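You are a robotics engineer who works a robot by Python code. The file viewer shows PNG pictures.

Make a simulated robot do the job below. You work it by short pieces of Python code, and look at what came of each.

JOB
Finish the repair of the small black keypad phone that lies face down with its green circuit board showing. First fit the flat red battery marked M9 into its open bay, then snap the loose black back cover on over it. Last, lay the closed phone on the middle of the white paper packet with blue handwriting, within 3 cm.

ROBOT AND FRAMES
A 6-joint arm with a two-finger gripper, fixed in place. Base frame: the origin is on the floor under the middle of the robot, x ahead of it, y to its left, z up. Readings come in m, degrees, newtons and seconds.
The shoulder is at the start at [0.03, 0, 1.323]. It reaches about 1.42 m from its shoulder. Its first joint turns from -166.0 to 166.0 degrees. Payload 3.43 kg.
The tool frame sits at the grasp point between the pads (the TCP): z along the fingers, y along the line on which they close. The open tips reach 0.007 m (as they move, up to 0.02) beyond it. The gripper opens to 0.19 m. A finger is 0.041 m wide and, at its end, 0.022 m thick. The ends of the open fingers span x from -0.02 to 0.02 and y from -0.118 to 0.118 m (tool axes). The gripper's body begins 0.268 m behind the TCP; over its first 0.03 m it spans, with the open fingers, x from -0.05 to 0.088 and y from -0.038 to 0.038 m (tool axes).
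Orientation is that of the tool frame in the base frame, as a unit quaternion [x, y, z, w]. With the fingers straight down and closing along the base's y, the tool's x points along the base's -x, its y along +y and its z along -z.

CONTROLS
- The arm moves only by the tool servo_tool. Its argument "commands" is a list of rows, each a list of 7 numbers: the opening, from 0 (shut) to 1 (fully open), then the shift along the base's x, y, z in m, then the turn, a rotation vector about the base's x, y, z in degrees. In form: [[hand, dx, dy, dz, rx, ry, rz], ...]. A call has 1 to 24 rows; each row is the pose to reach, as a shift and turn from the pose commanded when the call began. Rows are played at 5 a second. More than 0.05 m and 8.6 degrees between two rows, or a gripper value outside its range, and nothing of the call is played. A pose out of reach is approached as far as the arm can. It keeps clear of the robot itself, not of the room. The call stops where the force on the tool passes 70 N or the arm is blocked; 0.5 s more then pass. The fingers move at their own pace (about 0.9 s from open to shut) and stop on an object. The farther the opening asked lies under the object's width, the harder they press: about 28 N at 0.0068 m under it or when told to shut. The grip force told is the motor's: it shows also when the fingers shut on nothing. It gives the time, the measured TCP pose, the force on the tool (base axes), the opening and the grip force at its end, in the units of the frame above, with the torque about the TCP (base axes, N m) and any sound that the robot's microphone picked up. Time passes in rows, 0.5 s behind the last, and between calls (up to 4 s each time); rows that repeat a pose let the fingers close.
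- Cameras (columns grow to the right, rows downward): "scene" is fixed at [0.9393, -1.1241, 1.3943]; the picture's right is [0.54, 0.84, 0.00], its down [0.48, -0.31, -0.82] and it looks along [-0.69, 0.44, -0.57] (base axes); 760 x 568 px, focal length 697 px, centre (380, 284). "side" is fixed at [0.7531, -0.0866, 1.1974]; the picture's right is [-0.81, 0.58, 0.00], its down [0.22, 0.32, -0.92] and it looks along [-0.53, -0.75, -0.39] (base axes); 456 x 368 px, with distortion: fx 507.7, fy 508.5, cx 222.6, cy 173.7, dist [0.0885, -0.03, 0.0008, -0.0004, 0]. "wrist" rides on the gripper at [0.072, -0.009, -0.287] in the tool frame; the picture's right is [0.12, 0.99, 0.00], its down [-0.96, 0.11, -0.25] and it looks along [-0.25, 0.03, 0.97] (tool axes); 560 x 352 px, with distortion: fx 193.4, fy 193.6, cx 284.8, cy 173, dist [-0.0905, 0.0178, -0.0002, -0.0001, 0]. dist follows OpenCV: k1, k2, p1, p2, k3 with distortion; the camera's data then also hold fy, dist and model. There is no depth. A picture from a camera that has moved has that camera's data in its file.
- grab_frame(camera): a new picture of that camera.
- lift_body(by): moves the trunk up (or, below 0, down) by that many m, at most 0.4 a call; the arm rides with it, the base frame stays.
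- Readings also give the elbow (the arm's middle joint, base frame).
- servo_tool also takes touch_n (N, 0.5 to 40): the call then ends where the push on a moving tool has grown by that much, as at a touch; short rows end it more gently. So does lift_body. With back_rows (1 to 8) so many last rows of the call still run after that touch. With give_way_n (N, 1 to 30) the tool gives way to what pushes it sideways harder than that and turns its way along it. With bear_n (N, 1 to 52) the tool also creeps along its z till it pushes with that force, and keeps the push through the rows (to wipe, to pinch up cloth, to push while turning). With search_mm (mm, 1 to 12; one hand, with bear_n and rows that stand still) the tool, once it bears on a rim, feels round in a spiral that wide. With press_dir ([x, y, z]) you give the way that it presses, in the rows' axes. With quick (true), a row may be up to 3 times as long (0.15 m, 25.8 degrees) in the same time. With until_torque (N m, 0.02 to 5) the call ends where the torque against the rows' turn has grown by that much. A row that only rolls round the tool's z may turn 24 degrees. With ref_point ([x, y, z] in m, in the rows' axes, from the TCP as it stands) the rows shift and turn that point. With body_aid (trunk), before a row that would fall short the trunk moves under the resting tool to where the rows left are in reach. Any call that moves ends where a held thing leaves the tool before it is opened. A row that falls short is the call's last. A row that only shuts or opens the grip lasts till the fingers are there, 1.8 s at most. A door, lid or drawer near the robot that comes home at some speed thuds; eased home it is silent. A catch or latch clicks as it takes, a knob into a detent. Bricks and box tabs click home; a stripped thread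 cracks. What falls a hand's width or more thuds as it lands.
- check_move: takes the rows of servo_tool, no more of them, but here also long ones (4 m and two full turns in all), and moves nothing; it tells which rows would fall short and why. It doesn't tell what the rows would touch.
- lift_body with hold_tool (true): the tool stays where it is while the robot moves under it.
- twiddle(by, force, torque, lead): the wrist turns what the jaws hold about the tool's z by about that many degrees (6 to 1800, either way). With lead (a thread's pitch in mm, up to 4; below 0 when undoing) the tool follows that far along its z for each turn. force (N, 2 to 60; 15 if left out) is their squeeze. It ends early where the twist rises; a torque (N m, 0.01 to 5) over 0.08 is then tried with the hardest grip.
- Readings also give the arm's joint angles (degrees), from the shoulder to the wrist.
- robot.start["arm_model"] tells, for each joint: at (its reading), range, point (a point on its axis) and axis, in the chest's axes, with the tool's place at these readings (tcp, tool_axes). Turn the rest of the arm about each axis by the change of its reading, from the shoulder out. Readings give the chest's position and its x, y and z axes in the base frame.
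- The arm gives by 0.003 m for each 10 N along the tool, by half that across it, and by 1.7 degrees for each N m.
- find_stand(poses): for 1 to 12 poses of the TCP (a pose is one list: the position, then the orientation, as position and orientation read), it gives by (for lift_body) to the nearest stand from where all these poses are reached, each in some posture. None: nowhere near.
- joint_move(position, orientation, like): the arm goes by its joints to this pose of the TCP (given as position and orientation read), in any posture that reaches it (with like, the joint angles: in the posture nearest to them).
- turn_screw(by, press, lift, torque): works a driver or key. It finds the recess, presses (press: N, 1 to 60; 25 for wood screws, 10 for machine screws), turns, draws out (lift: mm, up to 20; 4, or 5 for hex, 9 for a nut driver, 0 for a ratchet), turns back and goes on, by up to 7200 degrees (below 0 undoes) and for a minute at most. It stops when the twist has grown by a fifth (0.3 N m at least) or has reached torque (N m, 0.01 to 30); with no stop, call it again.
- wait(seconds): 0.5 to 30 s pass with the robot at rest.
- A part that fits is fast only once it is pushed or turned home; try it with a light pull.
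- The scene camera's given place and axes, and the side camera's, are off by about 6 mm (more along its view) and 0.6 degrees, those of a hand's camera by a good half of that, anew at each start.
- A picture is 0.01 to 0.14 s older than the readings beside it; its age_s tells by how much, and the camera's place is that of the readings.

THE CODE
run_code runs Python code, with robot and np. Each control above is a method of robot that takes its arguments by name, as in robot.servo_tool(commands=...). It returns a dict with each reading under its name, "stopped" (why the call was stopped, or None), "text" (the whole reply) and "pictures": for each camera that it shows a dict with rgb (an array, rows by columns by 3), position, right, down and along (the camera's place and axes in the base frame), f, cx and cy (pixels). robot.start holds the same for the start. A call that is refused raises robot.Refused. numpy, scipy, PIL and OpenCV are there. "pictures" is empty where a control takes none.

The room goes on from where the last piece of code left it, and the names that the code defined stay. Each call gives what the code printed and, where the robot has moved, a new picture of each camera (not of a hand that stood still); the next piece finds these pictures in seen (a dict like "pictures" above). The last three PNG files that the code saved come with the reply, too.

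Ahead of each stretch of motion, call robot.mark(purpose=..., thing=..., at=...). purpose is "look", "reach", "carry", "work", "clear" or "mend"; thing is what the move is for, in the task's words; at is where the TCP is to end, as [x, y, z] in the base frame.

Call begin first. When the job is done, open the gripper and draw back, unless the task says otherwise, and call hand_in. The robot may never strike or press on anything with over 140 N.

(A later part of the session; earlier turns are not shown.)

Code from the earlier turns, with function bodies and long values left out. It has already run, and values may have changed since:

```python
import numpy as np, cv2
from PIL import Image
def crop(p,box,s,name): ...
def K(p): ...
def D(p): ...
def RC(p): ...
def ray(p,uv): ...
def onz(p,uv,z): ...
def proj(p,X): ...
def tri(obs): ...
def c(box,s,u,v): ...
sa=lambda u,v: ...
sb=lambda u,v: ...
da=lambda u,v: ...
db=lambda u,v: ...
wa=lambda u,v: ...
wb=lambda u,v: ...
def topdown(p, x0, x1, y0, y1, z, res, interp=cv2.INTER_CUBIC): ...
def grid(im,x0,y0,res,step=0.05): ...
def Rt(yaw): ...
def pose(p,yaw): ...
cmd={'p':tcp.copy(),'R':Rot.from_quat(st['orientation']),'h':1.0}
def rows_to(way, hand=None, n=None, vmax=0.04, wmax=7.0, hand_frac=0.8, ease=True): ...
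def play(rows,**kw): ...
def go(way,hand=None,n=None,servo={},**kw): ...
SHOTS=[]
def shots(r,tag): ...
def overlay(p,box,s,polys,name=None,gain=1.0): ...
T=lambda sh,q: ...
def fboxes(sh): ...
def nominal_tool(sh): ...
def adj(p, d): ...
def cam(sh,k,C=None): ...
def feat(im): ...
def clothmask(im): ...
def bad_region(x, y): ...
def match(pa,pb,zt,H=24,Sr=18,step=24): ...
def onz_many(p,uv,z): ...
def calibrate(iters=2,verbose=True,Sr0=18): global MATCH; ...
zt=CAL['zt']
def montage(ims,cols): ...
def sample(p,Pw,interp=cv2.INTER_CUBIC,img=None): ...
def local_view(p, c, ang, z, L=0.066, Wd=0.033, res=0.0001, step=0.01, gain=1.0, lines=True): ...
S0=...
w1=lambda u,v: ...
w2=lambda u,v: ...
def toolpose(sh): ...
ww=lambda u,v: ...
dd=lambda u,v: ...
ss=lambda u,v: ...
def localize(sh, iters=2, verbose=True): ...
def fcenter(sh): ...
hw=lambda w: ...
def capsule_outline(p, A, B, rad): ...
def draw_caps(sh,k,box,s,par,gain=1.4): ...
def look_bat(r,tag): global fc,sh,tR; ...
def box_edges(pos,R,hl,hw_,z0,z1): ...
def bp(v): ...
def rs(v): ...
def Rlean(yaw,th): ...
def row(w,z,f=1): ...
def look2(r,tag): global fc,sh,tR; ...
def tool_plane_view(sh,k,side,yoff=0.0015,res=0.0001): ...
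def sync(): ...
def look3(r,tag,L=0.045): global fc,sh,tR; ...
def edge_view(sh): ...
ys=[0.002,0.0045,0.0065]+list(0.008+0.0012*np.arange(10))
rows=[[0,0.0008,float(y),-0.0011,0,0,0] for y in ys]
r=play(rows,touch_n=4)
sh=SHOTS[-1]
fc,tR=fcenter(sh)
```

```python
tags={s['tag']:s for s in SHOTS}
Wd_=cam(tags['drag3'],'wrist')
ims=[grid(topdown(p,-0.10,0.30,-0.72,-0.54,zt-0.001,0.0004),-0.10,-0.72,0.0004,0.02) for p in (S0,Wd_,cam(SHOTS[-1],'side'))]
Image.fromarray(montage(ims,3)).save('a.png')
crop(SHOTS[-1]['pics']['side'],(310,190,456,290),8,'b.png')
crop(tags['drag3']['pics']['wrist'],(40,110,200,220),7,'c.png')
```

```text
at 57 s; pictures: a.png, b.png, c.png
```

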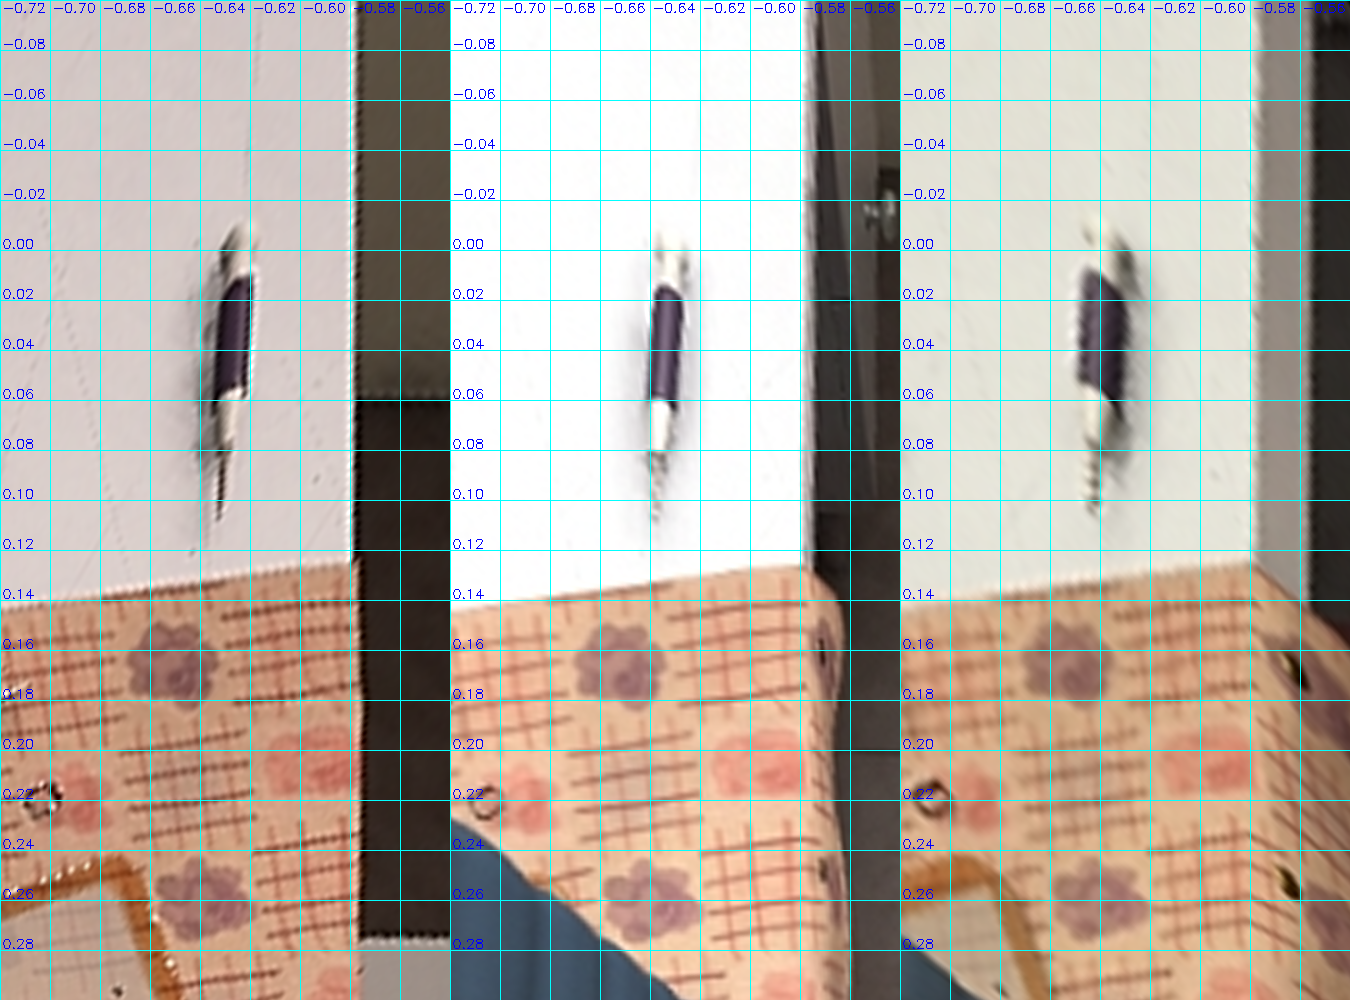

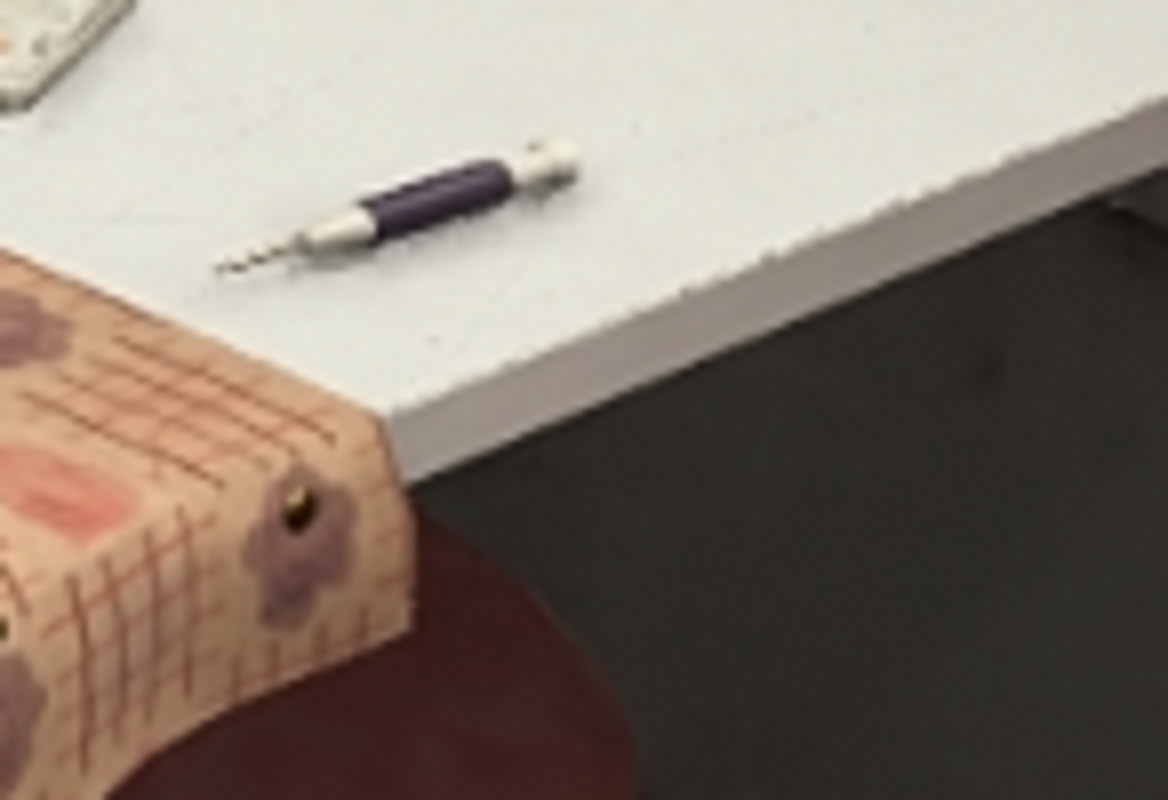

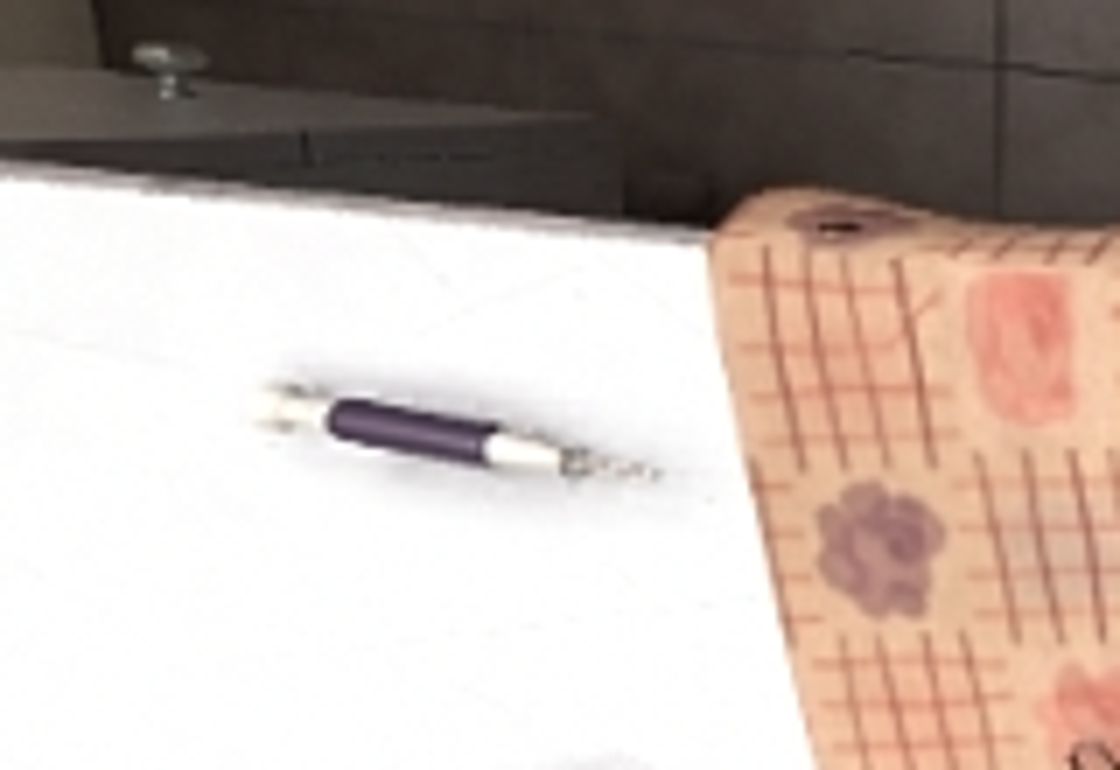

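```python
sync(); cmd['p'][1]-=0.0001
Rv=Rt(-90.6)
robot.mark(purpose='reach',thing='flat red battery marked M9',at=[0.3752,-0.608,0.785])
d=np.array([0.3745,-0.608,0.7848])-cmd['p']; rv=(Rv*cmd['R'].inv()).as_rotvec(degrees=True)
rows=[[0,0,-0.001,0.004,0,0,0],[0,0,0.001,0.009,0,0,0],[0,d[0]*0.4,0.014,0.011,*(rv*0.4)],[0,d[0],0.032,0.011,*rv],[0,d[0],d[1]-0.002,0.009,*rv],[0,d[0],d[1],0.006,*rv],[0,*d,*rv],[0,*d,*rv]]
r=play([[float(x) for x in q] for q in rows])
robot.mark(purpose='carry',thing='flat red battery marked M9',at=[0.088,-0.590,0.785])
z=cmd['p'][2]
rows=[[0,0,0,-0.001,0,0,0]]*2+[[0,q[1],q[2],-0.001,0,0,0] for q in rows_to([([0.355,-0.6105,z],Rv),([0.20,-0.6105,z],Rv),([0.148,-0.6095,z],Rv)],n=22)]
r=play(rows,bear_n=5)
def look4(r,tag,cen,L=0.06):
    global sh,fc,tR
    shots(r,tag); sh=SHOTS[-1]; localize(sh); fc,tR=fcenter(sh); print(fc,(tR*Rt(-90).inv()).as_rotvec(degrees=True))
    Image.fromarray(montage([local_view(cam(sh,k),cen,90,zt+0.0055,L=0.05,Wd=0.045,res=0.000143,gain=1.1) for k in('wrist','scene','side')],2)).save('a.png')
look4(r,'drag5',(0.135,-0.60))
```

```text
time: 58.4
position: [0.3746, -0.6084, 0.7869]
orientation: [0.71, 0.705, 0.0, 0.0]
force: [-0.6, -1.5, 1.3]
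ft_torque: [0.03, 0.02, 0.04]
grip_width: 0.0
grip_force: 22.4
joint angles: [60.5, 57.7, 0.0, 101.8, 0.1, 20.3, 29.8]
elbow: [0.2803, -0.4397, 1.5894]
joints allow a turn about the tool's z of: [140.0, -200.0]
trunk travel left (down, up): [-0.3, 0.14]
chest position: [0.0015, -0.0005, 1.3216]
chest axes: [[1.0, 0.0, -0.0004], [0.0, 1.0, 0.0001], [0.0004, -0.0001, 1.0]]
cmd [ 0.3745 -0.608   0.7848] n rows 8
time: 63.6
position: [0.1485, -0.6112, 0.7857]
orientation: [0.71, 0.704, 0.001, 0.001]
force: [1.4, 0.5, 3.6]
ft_torque: [-0.02, -0.02, 0.02]
grip_width: 0.0
grip_force: 22.3
joint angles: [79.2, 54.8, 0.0, 113.7, 1.1, 11.3, 10.3]
elbow: [0.1233, -0.4826, 1.6148]
joints allow a turn about the tool's z of: [160.0, -180.0]
trunk travel left (down, up): [-0.3, 0.14]
chest position: [0.0011, -0.0003, 1.3216]
chest axes: [[1.0, 0.0, -0.0002], [0.0, 1.0, 0.0], [0.0002, 0.0, 1.0]]
cmd [ 0.148  -0.6095  0.7838] n rows 24
drag5 258 rms 0.138 [ 1.6  0.5 -0.  -1.8  1.1  0.9]
[ 0.14882452 -0.60971227  0.78512567] [-0.1957716  -0.26988461 -0.51760234]
at 64 s; pictures: scene, wrist, side, a.png
```

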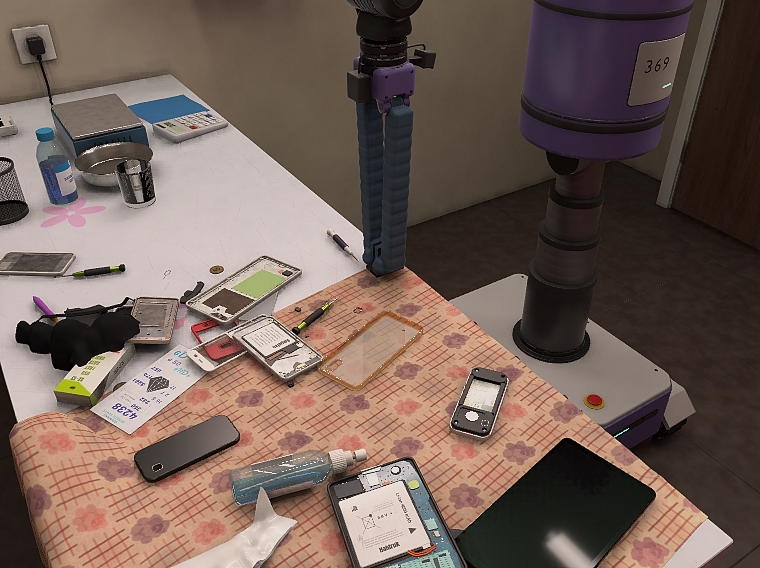

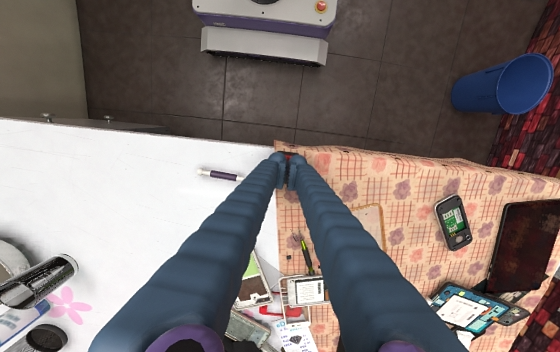

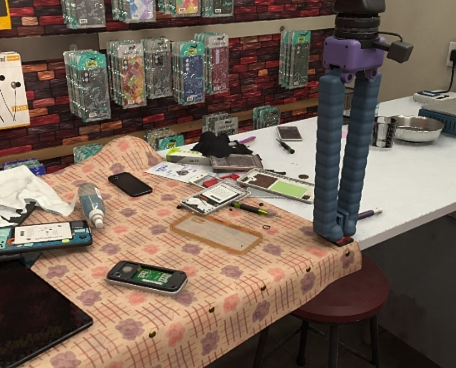

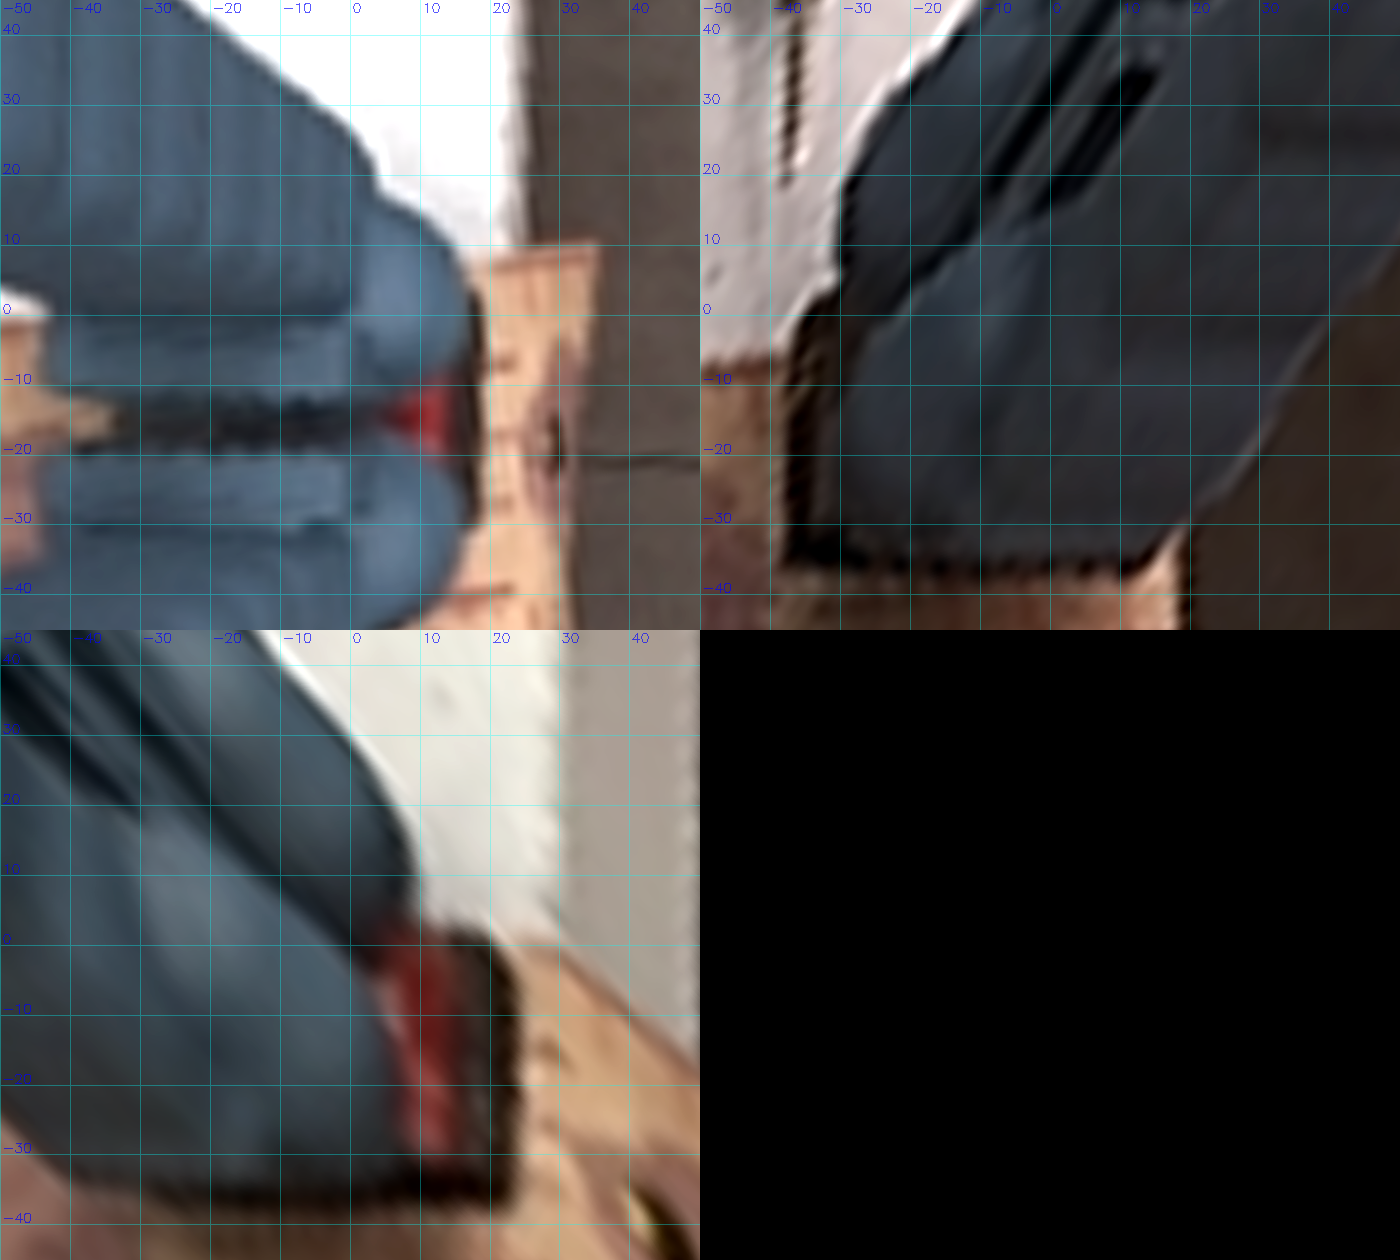

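```python
z=cmd['p'][2]; p=cmd['p'].copy()
rows=rows_to([(p+[-0.012,0.0025,0],Rv),(p+[-0.040,0.003,0],Rv),(p+[-0.050,0.007,0],Rv)],n=12)
r=play(rows,bear_n=4)
look4(r,'drag6',(0.10,-0.60))
```

```text
time: 66.3
position: [0.0991, -0.6036, 0.7855]
orientation: [0.71, 0.704, 0.001, 0.001]
force: [1.0, -0.4, 4.1]
ft_torque: [0.0, -0.02, 0.03]
grip_width: 0.0
grip_force: 21.7
joint angles: [83.6, 54.5, 0.0, 115.9, 1.1, 9.5, 5.8]
elbow: [0.0831, -0.4867, 1.6172]
joints allow a turn about the tool's z of: [170.0, -180.0]
trunk travel left (down, up): [-0.3, 0.14]
chest position: [0.0012, -0.0004, 1.3216]
chest axes: [[1.0, 0.0, -0.0002], [0.0, 1.0, 0.0001], [0.0002, -0.0001, 1.0]]
cmd [ 0.098  -0.6025  0.7838] n rows 12
drag6 248 rms 0.138 [ 2.4 -0.2  0.2 -2.8 -0.5 -0.4]
[ 0.09922936 -0.60161576  0.78453267] [-0.25913907 -0.16919614 -0.52733431]
at 66 s; pictures: scene, wrist, side, a.png
```

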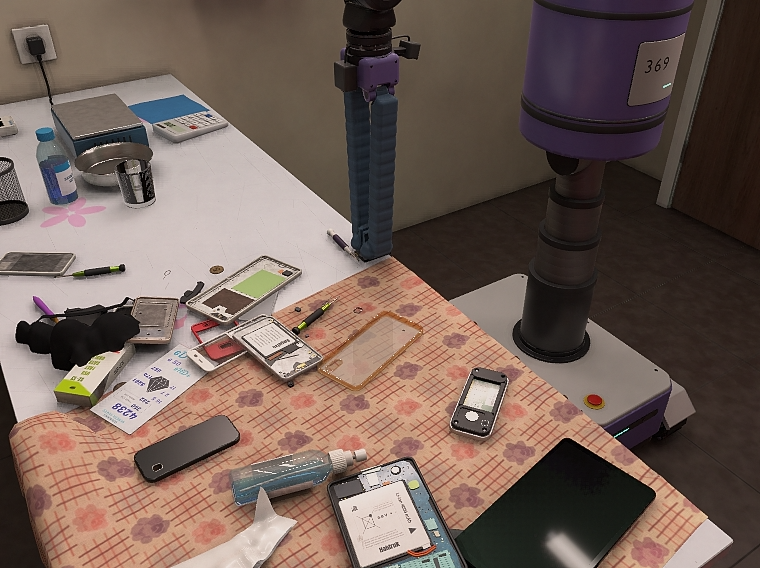

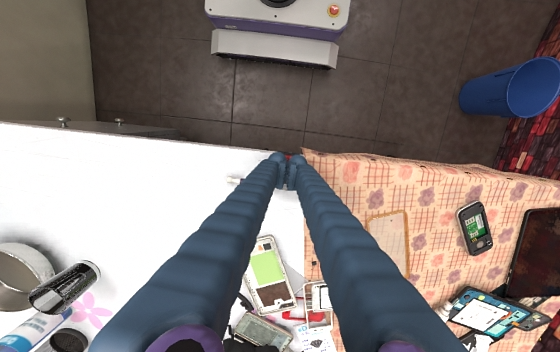

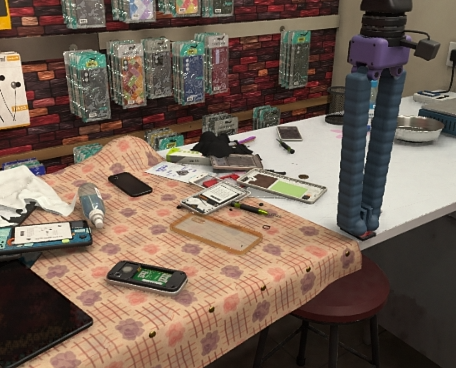

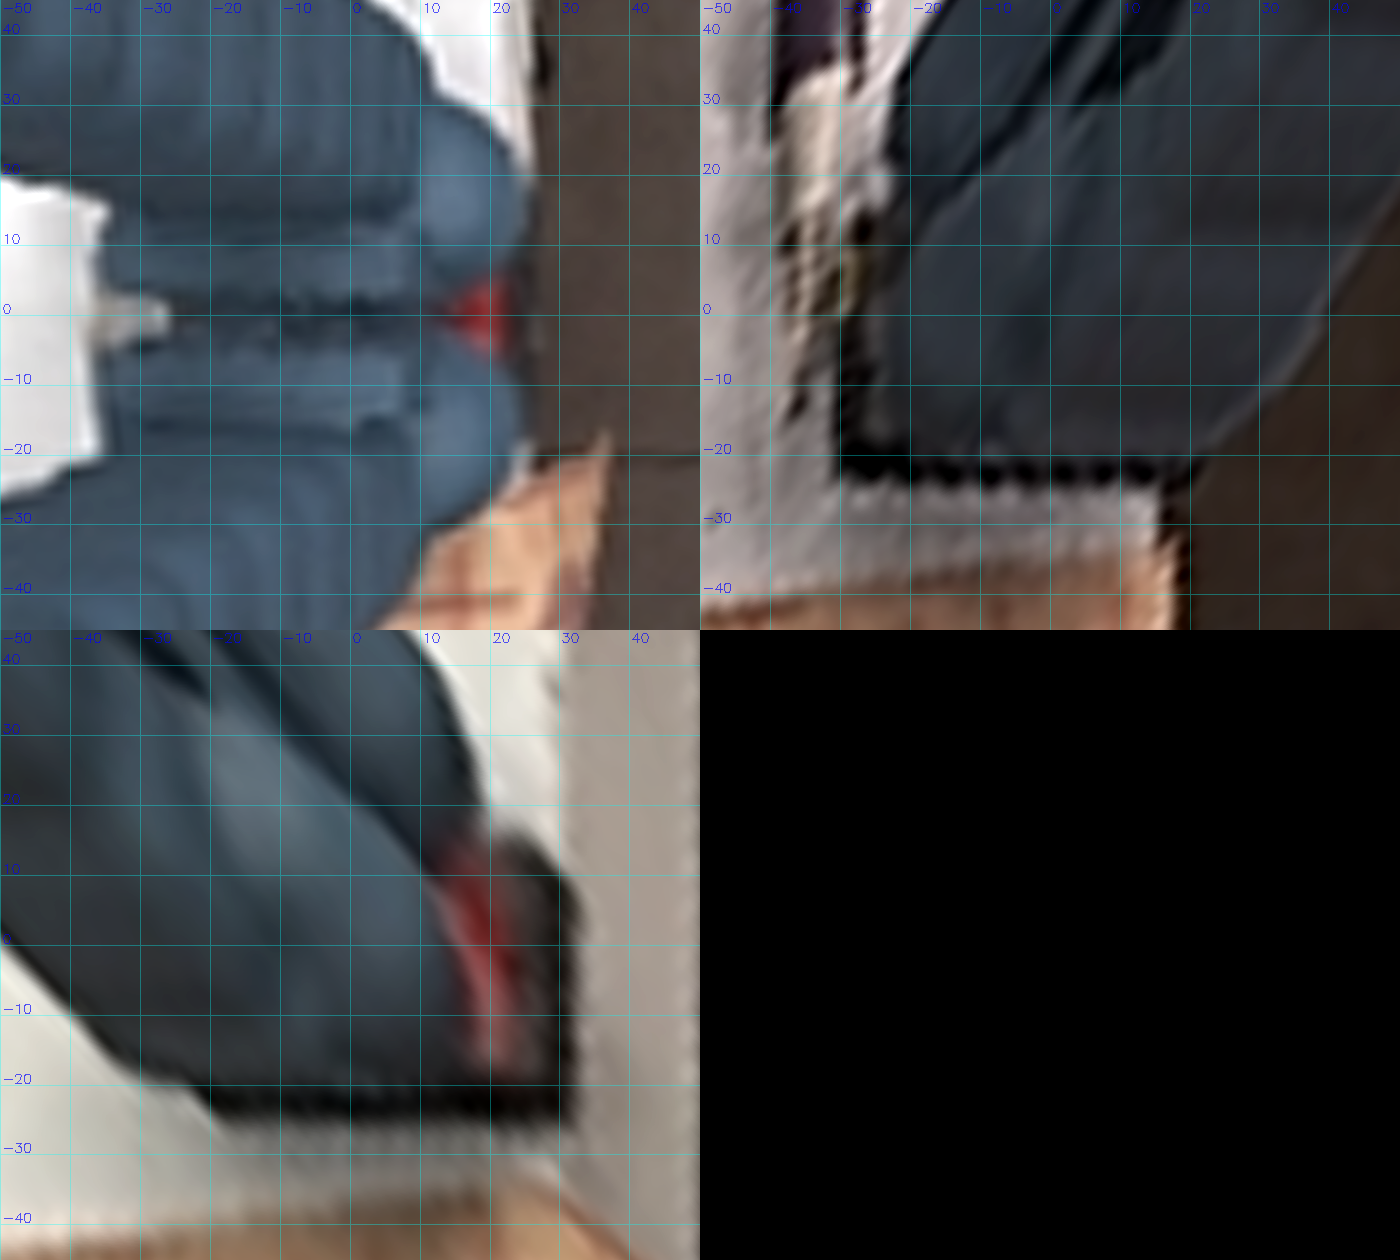

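```python
z=cmd['p'][2]; p=cmd['p'].copy()
rows=rows_to([(p+[-0.006,0.006,0],Rv),(p+[-0.016,0.0128,0],Rv)],n=8)
r=play(rows,bear_n=4)
look4(r,'drag7',(0.085,-0.59))
```

```text
time: 68.2
position: [0.0823, -0.5899, 0.7849]
orientation: [0.71, 0.704, 0.001, 0.001]
force: [0.6, -0.8, 2.4]
ft_torque: [-0.04, -0.03, 0.0]
grip_width: 0.0
grip_force: 21.9
joint angles: [85.1, 54.1, 0.0, 118.0, 1.2, 7.8, 4.2]
elbow: [0.0715, -0.483, 1.62]
joints allow a turn about the tool's z of: [170.0, -180.0]
trunk travel left (down, up): [-0.3, 0.14]
chest position: [0.001, -0.0003, 1.3216]
chest axes: [[1.0, 0.0, 0.0], [0.0, 1.0, 0.0], [0.0, 0.0, 1.0]]
cmd [ 0.082  -0.5897  0.7838] n rows 8
drag7 137 rms 0.142 [ 3.6 -0.2  1.4 -2.  -1.3 -1.3]
[ 0.0820884  -0.58789111  0.78456007] [-0.23563479 -0.14563918 -0.50813395]
at 68 s; pictures: scene, wrist, side, a.png
```

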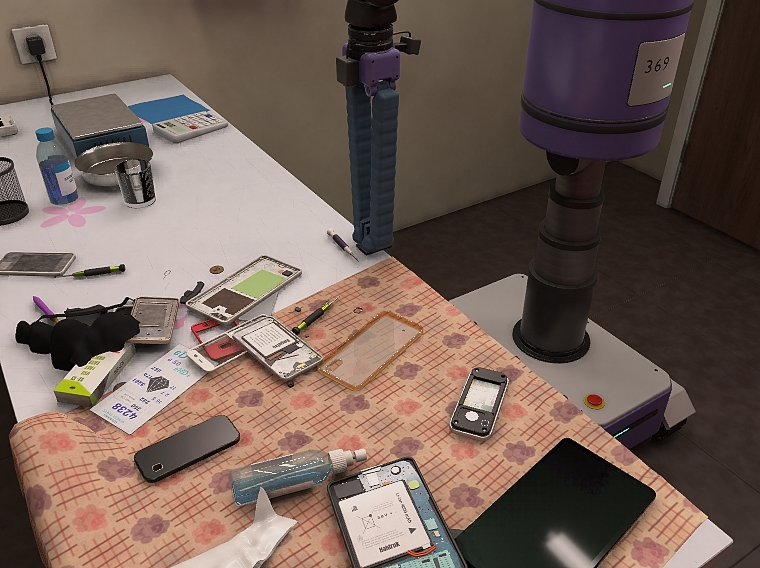

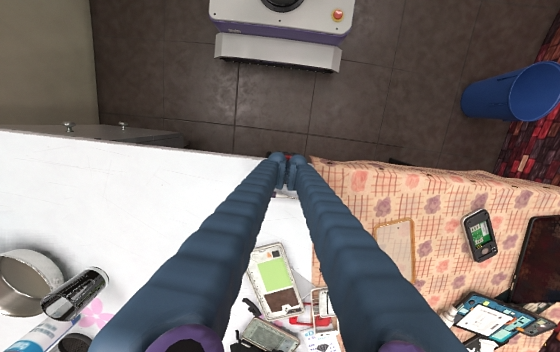

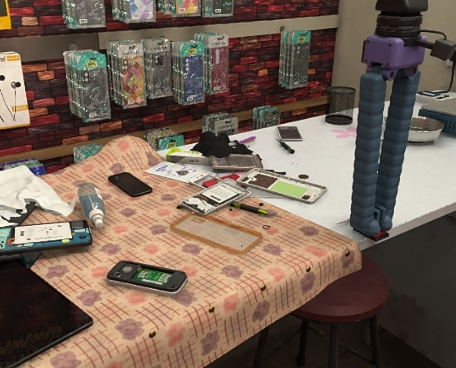

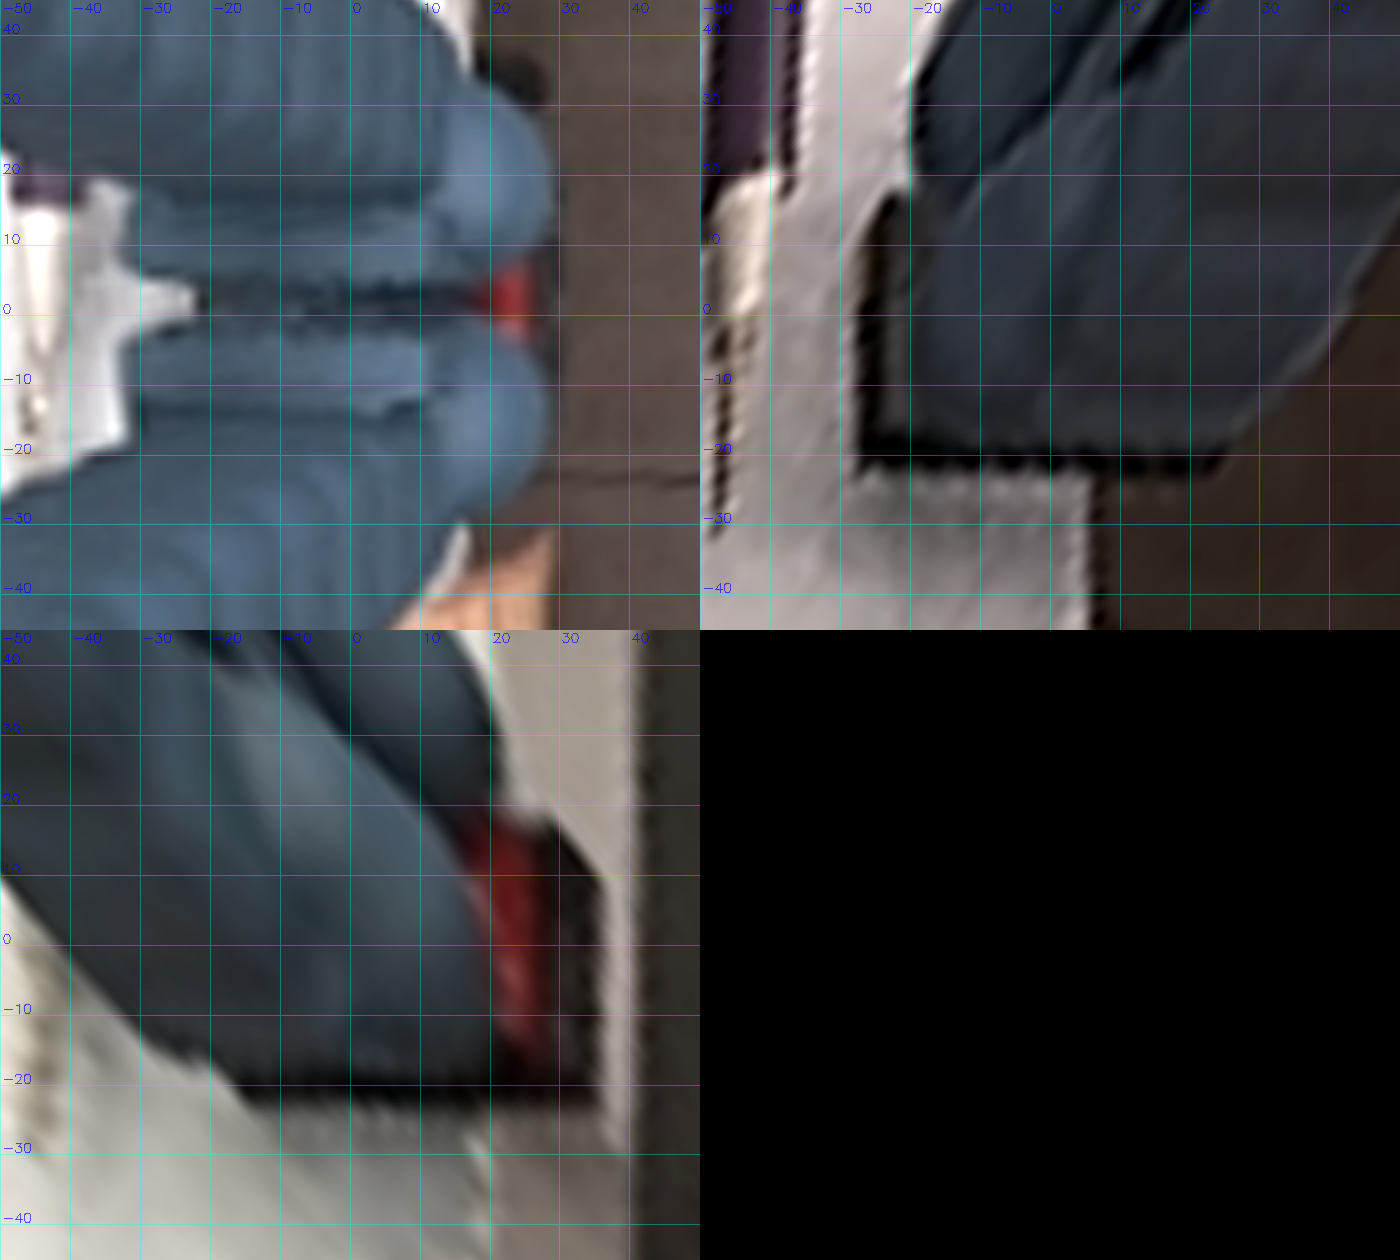

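```python
robot.mark(purpose='reach',thing='flat red battery marked M9',at=[0.084,-0.560,0.7765])
cmd['p']=fc+[0,0.0002,-0.0011]
d=np.array([0.0843,-0.558,0.7875])-cmd['p']
rows=[[0,0,0,0.003,0,0,0],[0,0,0,0.007,0,0,0],[0,0,0.003,0.009,0,0,0],[hw(0.03),d[0]*0.5,0.012,0.009,0,0,0],[hw(0.044),d[0],0.024,0.007,0,0,0],[hw(0.044),d[0],d[1],0.005,0,0,0],[hw(0.044),*d,0,0,0]]
r=play([[float(x) for x in q] for q in rows])
look4(r,'edge_hover',(0.085,-0.58))
```

```text
time: 69.9
position: [0.0854, -0.5609, 0.7877]
orientation: [0.71, 0.705, 0.0, 0.001]
force: [-0.3, -0.4, -0.3]
ft_torque: [0.01, -0.03, -0.01]
grip_width: 0.0445
grip_force: 0.0
joint angles: [84.4, 53.1, 0.0, 122.4, 1.4, 4.3, 4.6]
elbow: [0.0783, -0.4809, 1.6282]
joints allow a turn about the tool's z of: [170.0, -180.0]
trunk travel left (down, up): [-0.3, 0.14]
chest position: [0.0011, -0.0005, 1.3216]
chest axes: [[1.0, 0.0, -0.0002], [0.0, 1.0, 0.0002], [0.0002, -0.0002, 1.0]]
cmd [ 0.0843 -0.558   0.7875] n rows 7
edge_hover 208 rms 0.139 [ 2.7 -2.4  0.8 -1.8 -1.6 -0.8]
[ 0.08576609 -0.55842836  0.78715697] [-0.34740728 -0.11173106 -0.49189879]
at 70 s; pictures: scene, wrist, side, a.png
```

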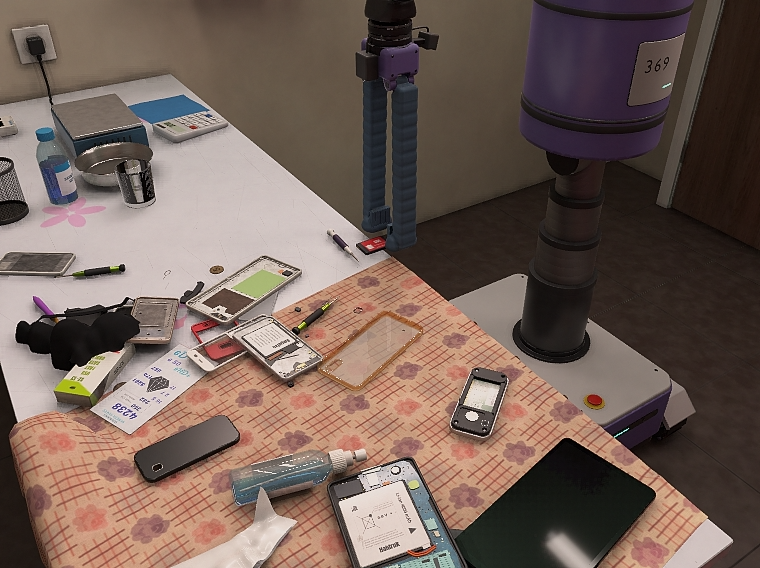

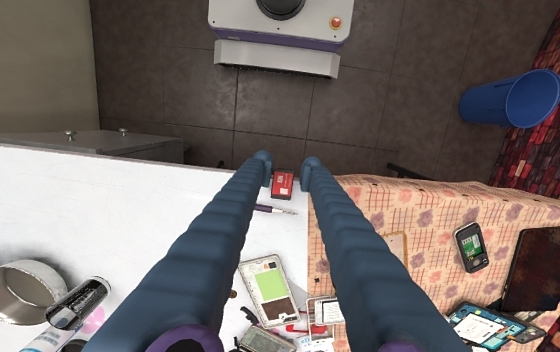

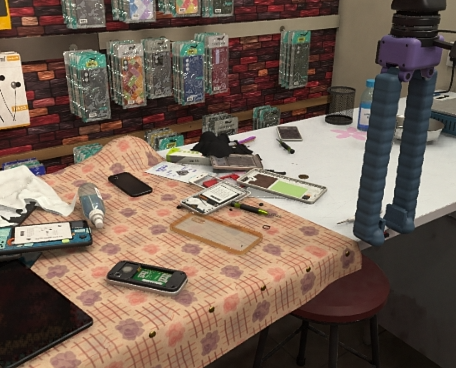

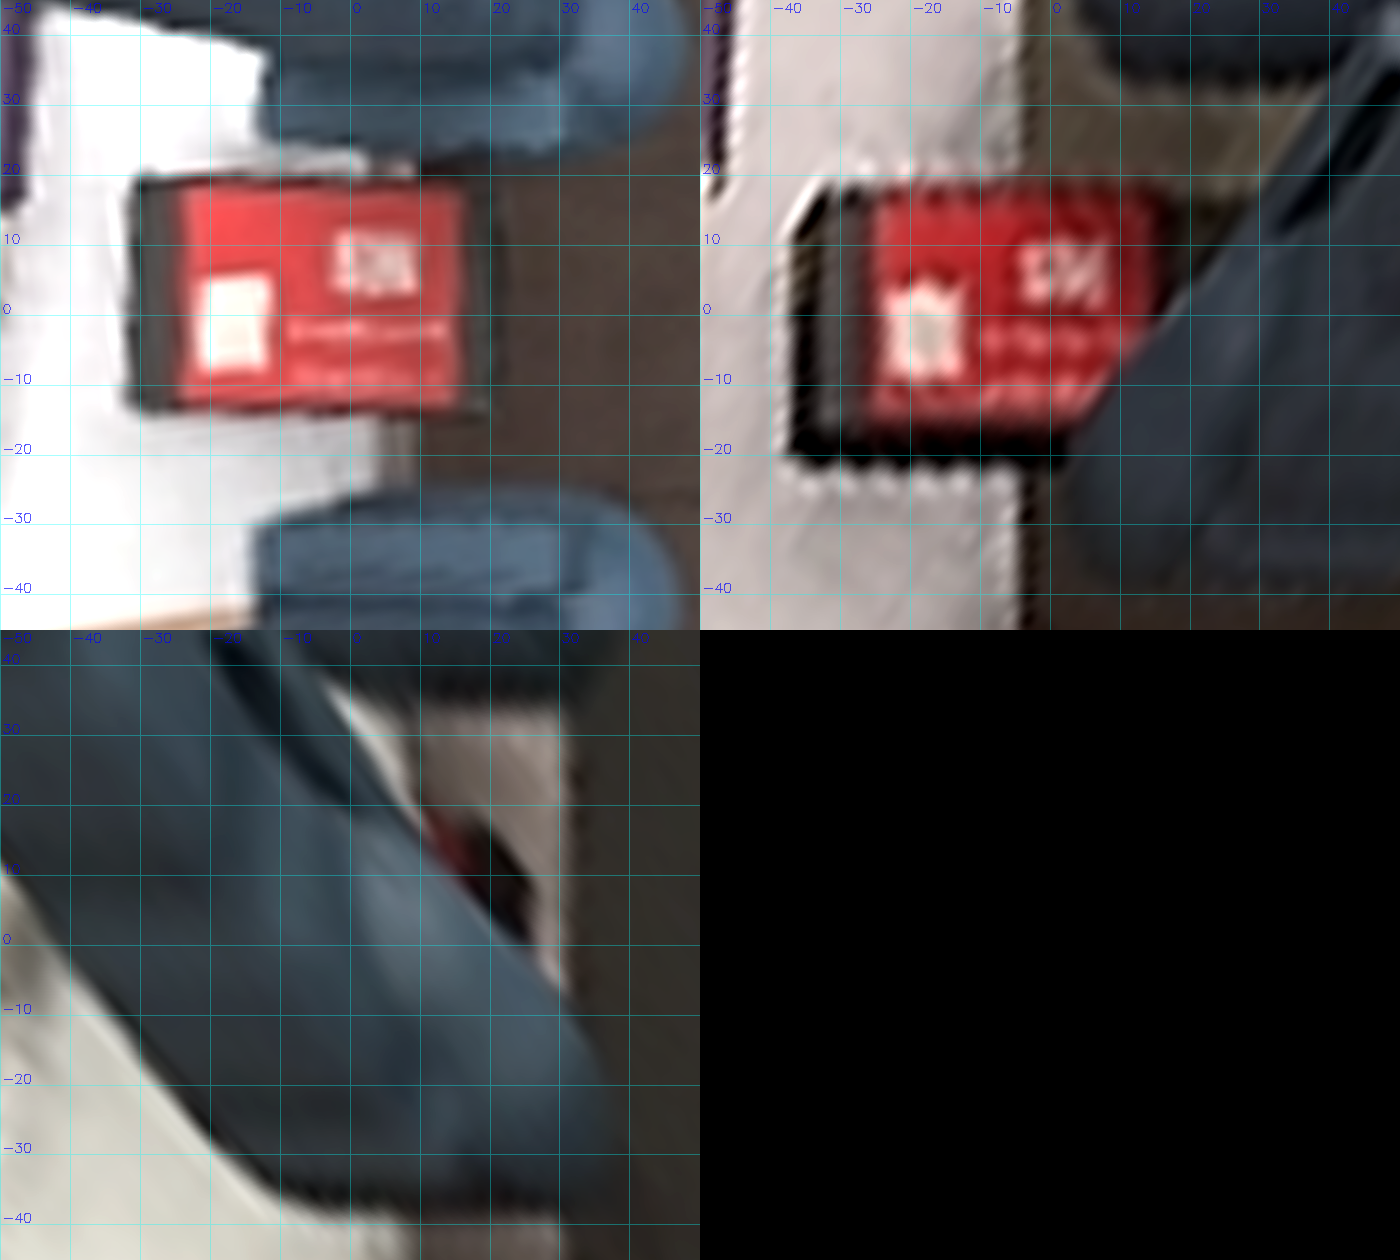

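```python
sync(); h=cmd['h']
d=np.array([0.0822,-0.5579,0.7757])-cmd['p']; rx,ry,rz=0.3,0.1,-0.15
rows=[[h,d[0]*0.7,d[1],-0.001,rx/2,ry/2,rz/2],[h,d[0],d[1],-0.004,rx,ry,rz],[h,d[0],d[1],-0.007,rx,ry,rz],[h,d[0],d[1],-0.0095,rx,ry,rz],[h,*d,rx,ry,rz],[h,*d,rx,ry,rz],[h,*d,rx,ry,rz]]
r=play([[float(x) for x in q] for q in rows])
look4(r,'edge_down',(0.085,-0.58))
```

```text
time: 71.4
position: [0.0814, -0.5615, 0.778]
orientation: [0.71, 0.704, 0.003, -0.003]
force: [-0.1, -0.8, 2.3]
mean force: [-0.2, -0.54, 2.03]
ft_torque: [-0.07, -0.04, 0.01]
grip_width: 0.0445
grip_force: 0.6
joint angles: [84.9, 54.3, 0.0, 121.4, 1.2, 4.8, 4.4]
elbow: [0.0736, -0.4857, 1.6201]
joints allow a turn about the tool's z of: [170.0, -180.0]
trunk travel left (down, up): [-0.3, 0.14]
chest position: [0.0011, -0.0004, 1.3216]
chest axes: [[1.0, 0.0, -0.0001], [0.0, 1.0, 0.0001], [0.0001, -0.0001, 1.0]]
cmd [ 0.0822 -0.5579  0.7757] n rows 7
edge_down 215 rms 0.153 [ 3.1  0.1 -0.4 -1.7  0.5 -0.5]
[ 0.08070608 -0.55848812  0.77724136] [ 0.34153734 -0.03914856 -0.52539262]
at 71 s; pictures: scene, wrist, side, a.png
```

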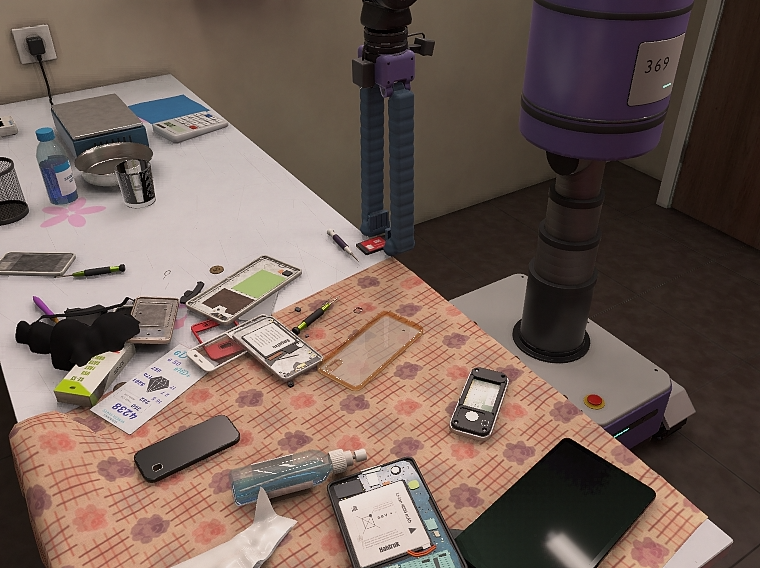

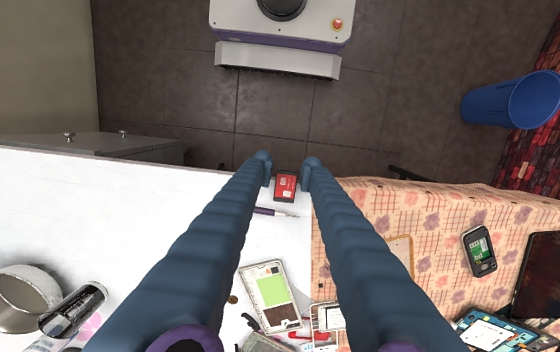

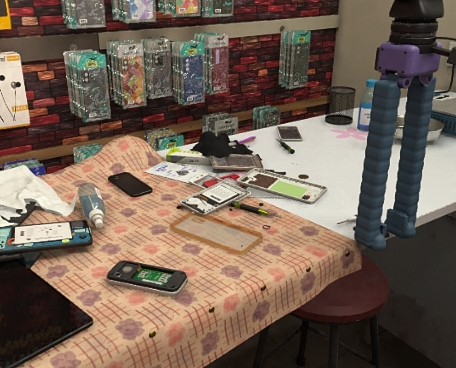

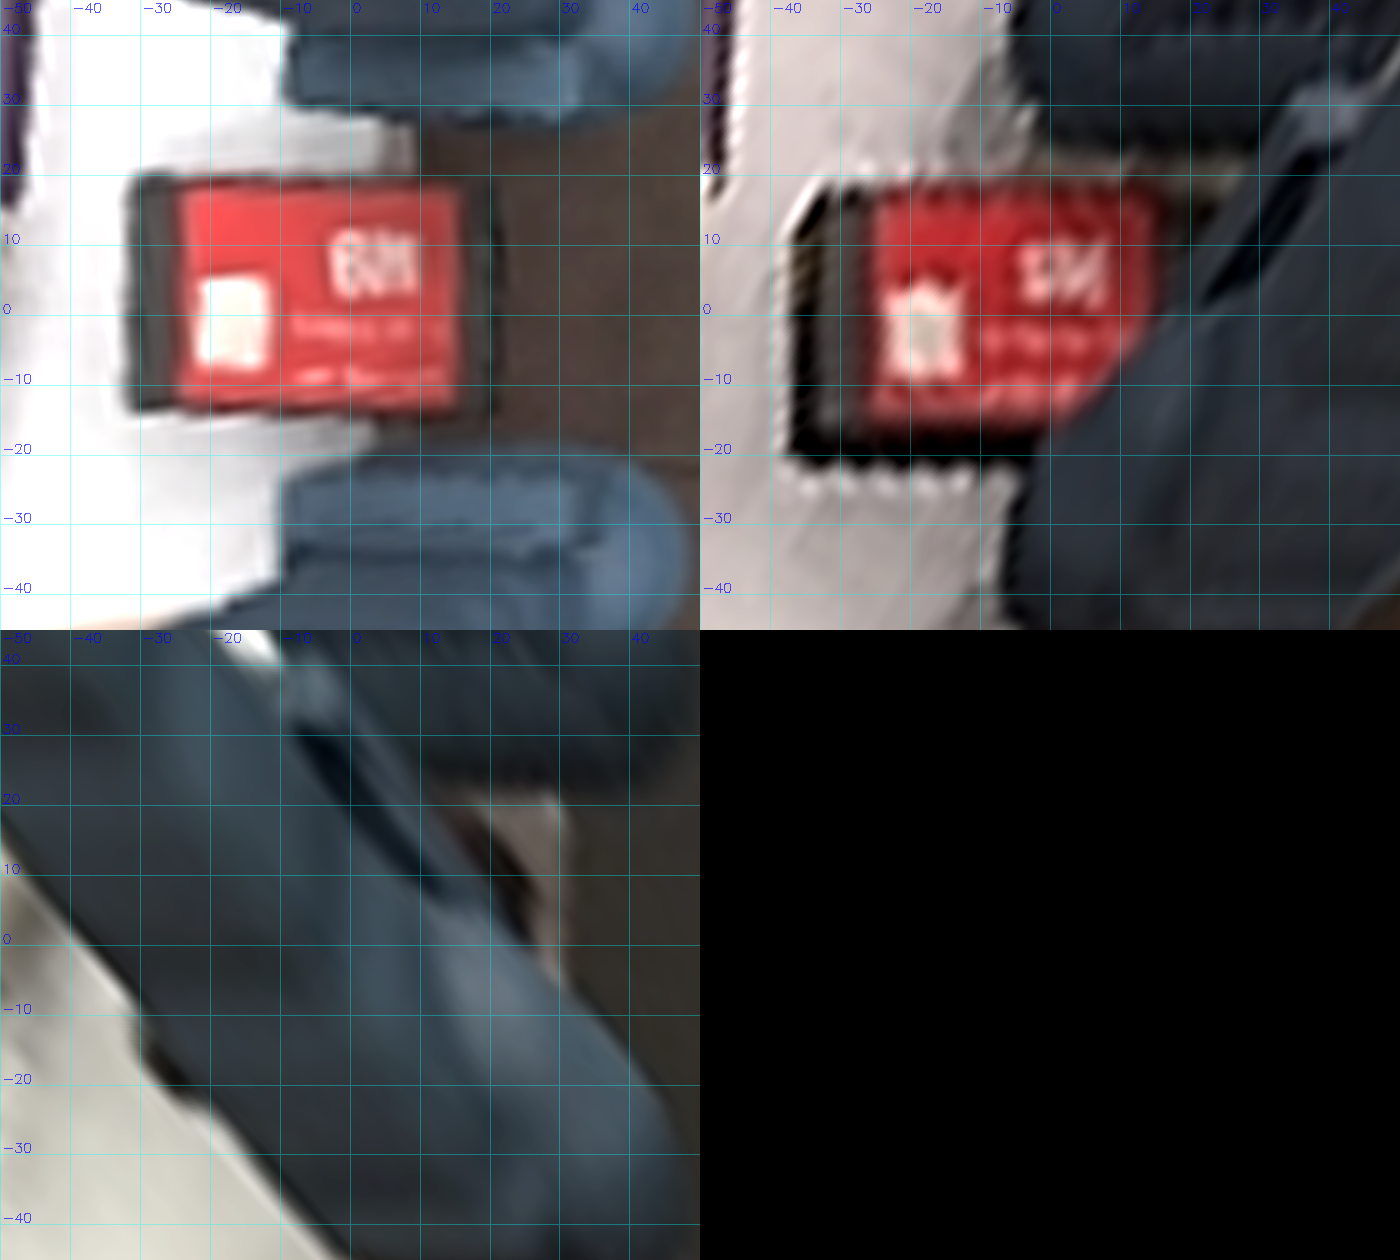

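```python
h=cmd['h']
rows=[[h,0.0005,0.001,0.001,0,0,0],[h,0.001,0.003,0.0005,0,0,0],[h,0.001,0.003,-0.0008,0,0,0],[h,0.001,0.003,-0.0008,0,0,0],[h,0.001,0.003,-0.0008,0,0,0]]
r=play(rows)
look4(r,'edge_down2',(0.085,-0.58))
```

```text
time: 72.5
position: [0.0821, -0.5571, 0.7751]
orientation: [0.71, 0.704, 0.004, -0.004]
force: [1.0, -0.2, 0.1]
mean force: [-0.46, 0.13, -0.22]
ft_torque: [0.0, -0.01, 0.01]
grip_width: 0.0445
grip_force: 0.0
joint angles: [84.7, 54.5, 0.0, 121.7, 0.4, 4.4, 5.3]
elbow: [0.076, -0.4857, 1.6191]
joints allow a turn about the tool's z of: [170.0, -180.0]
trunk travel left (down, up): [-0.3, 0.14]
chest position: [0.0011, -0.0003, 1.3216]
chest axes: [[1.0, 0.0, -0.0001], [0.0, 1.0, 0.0], [0.0001, 0.0, 1.0]]
cmd [ 0.0832 -0.5549  0.7749] n rows 5
edge_down2 210 rms 0.152 [ 2.6 -1.4  0.4 -1.3  1.1  0.2]
[ 0.08232081 -0.55502771  0.77461371] [ 0.43306139  0.04305375 -0.51238211]
at 73 s; pictures: scene, wrist, side, a.png
```

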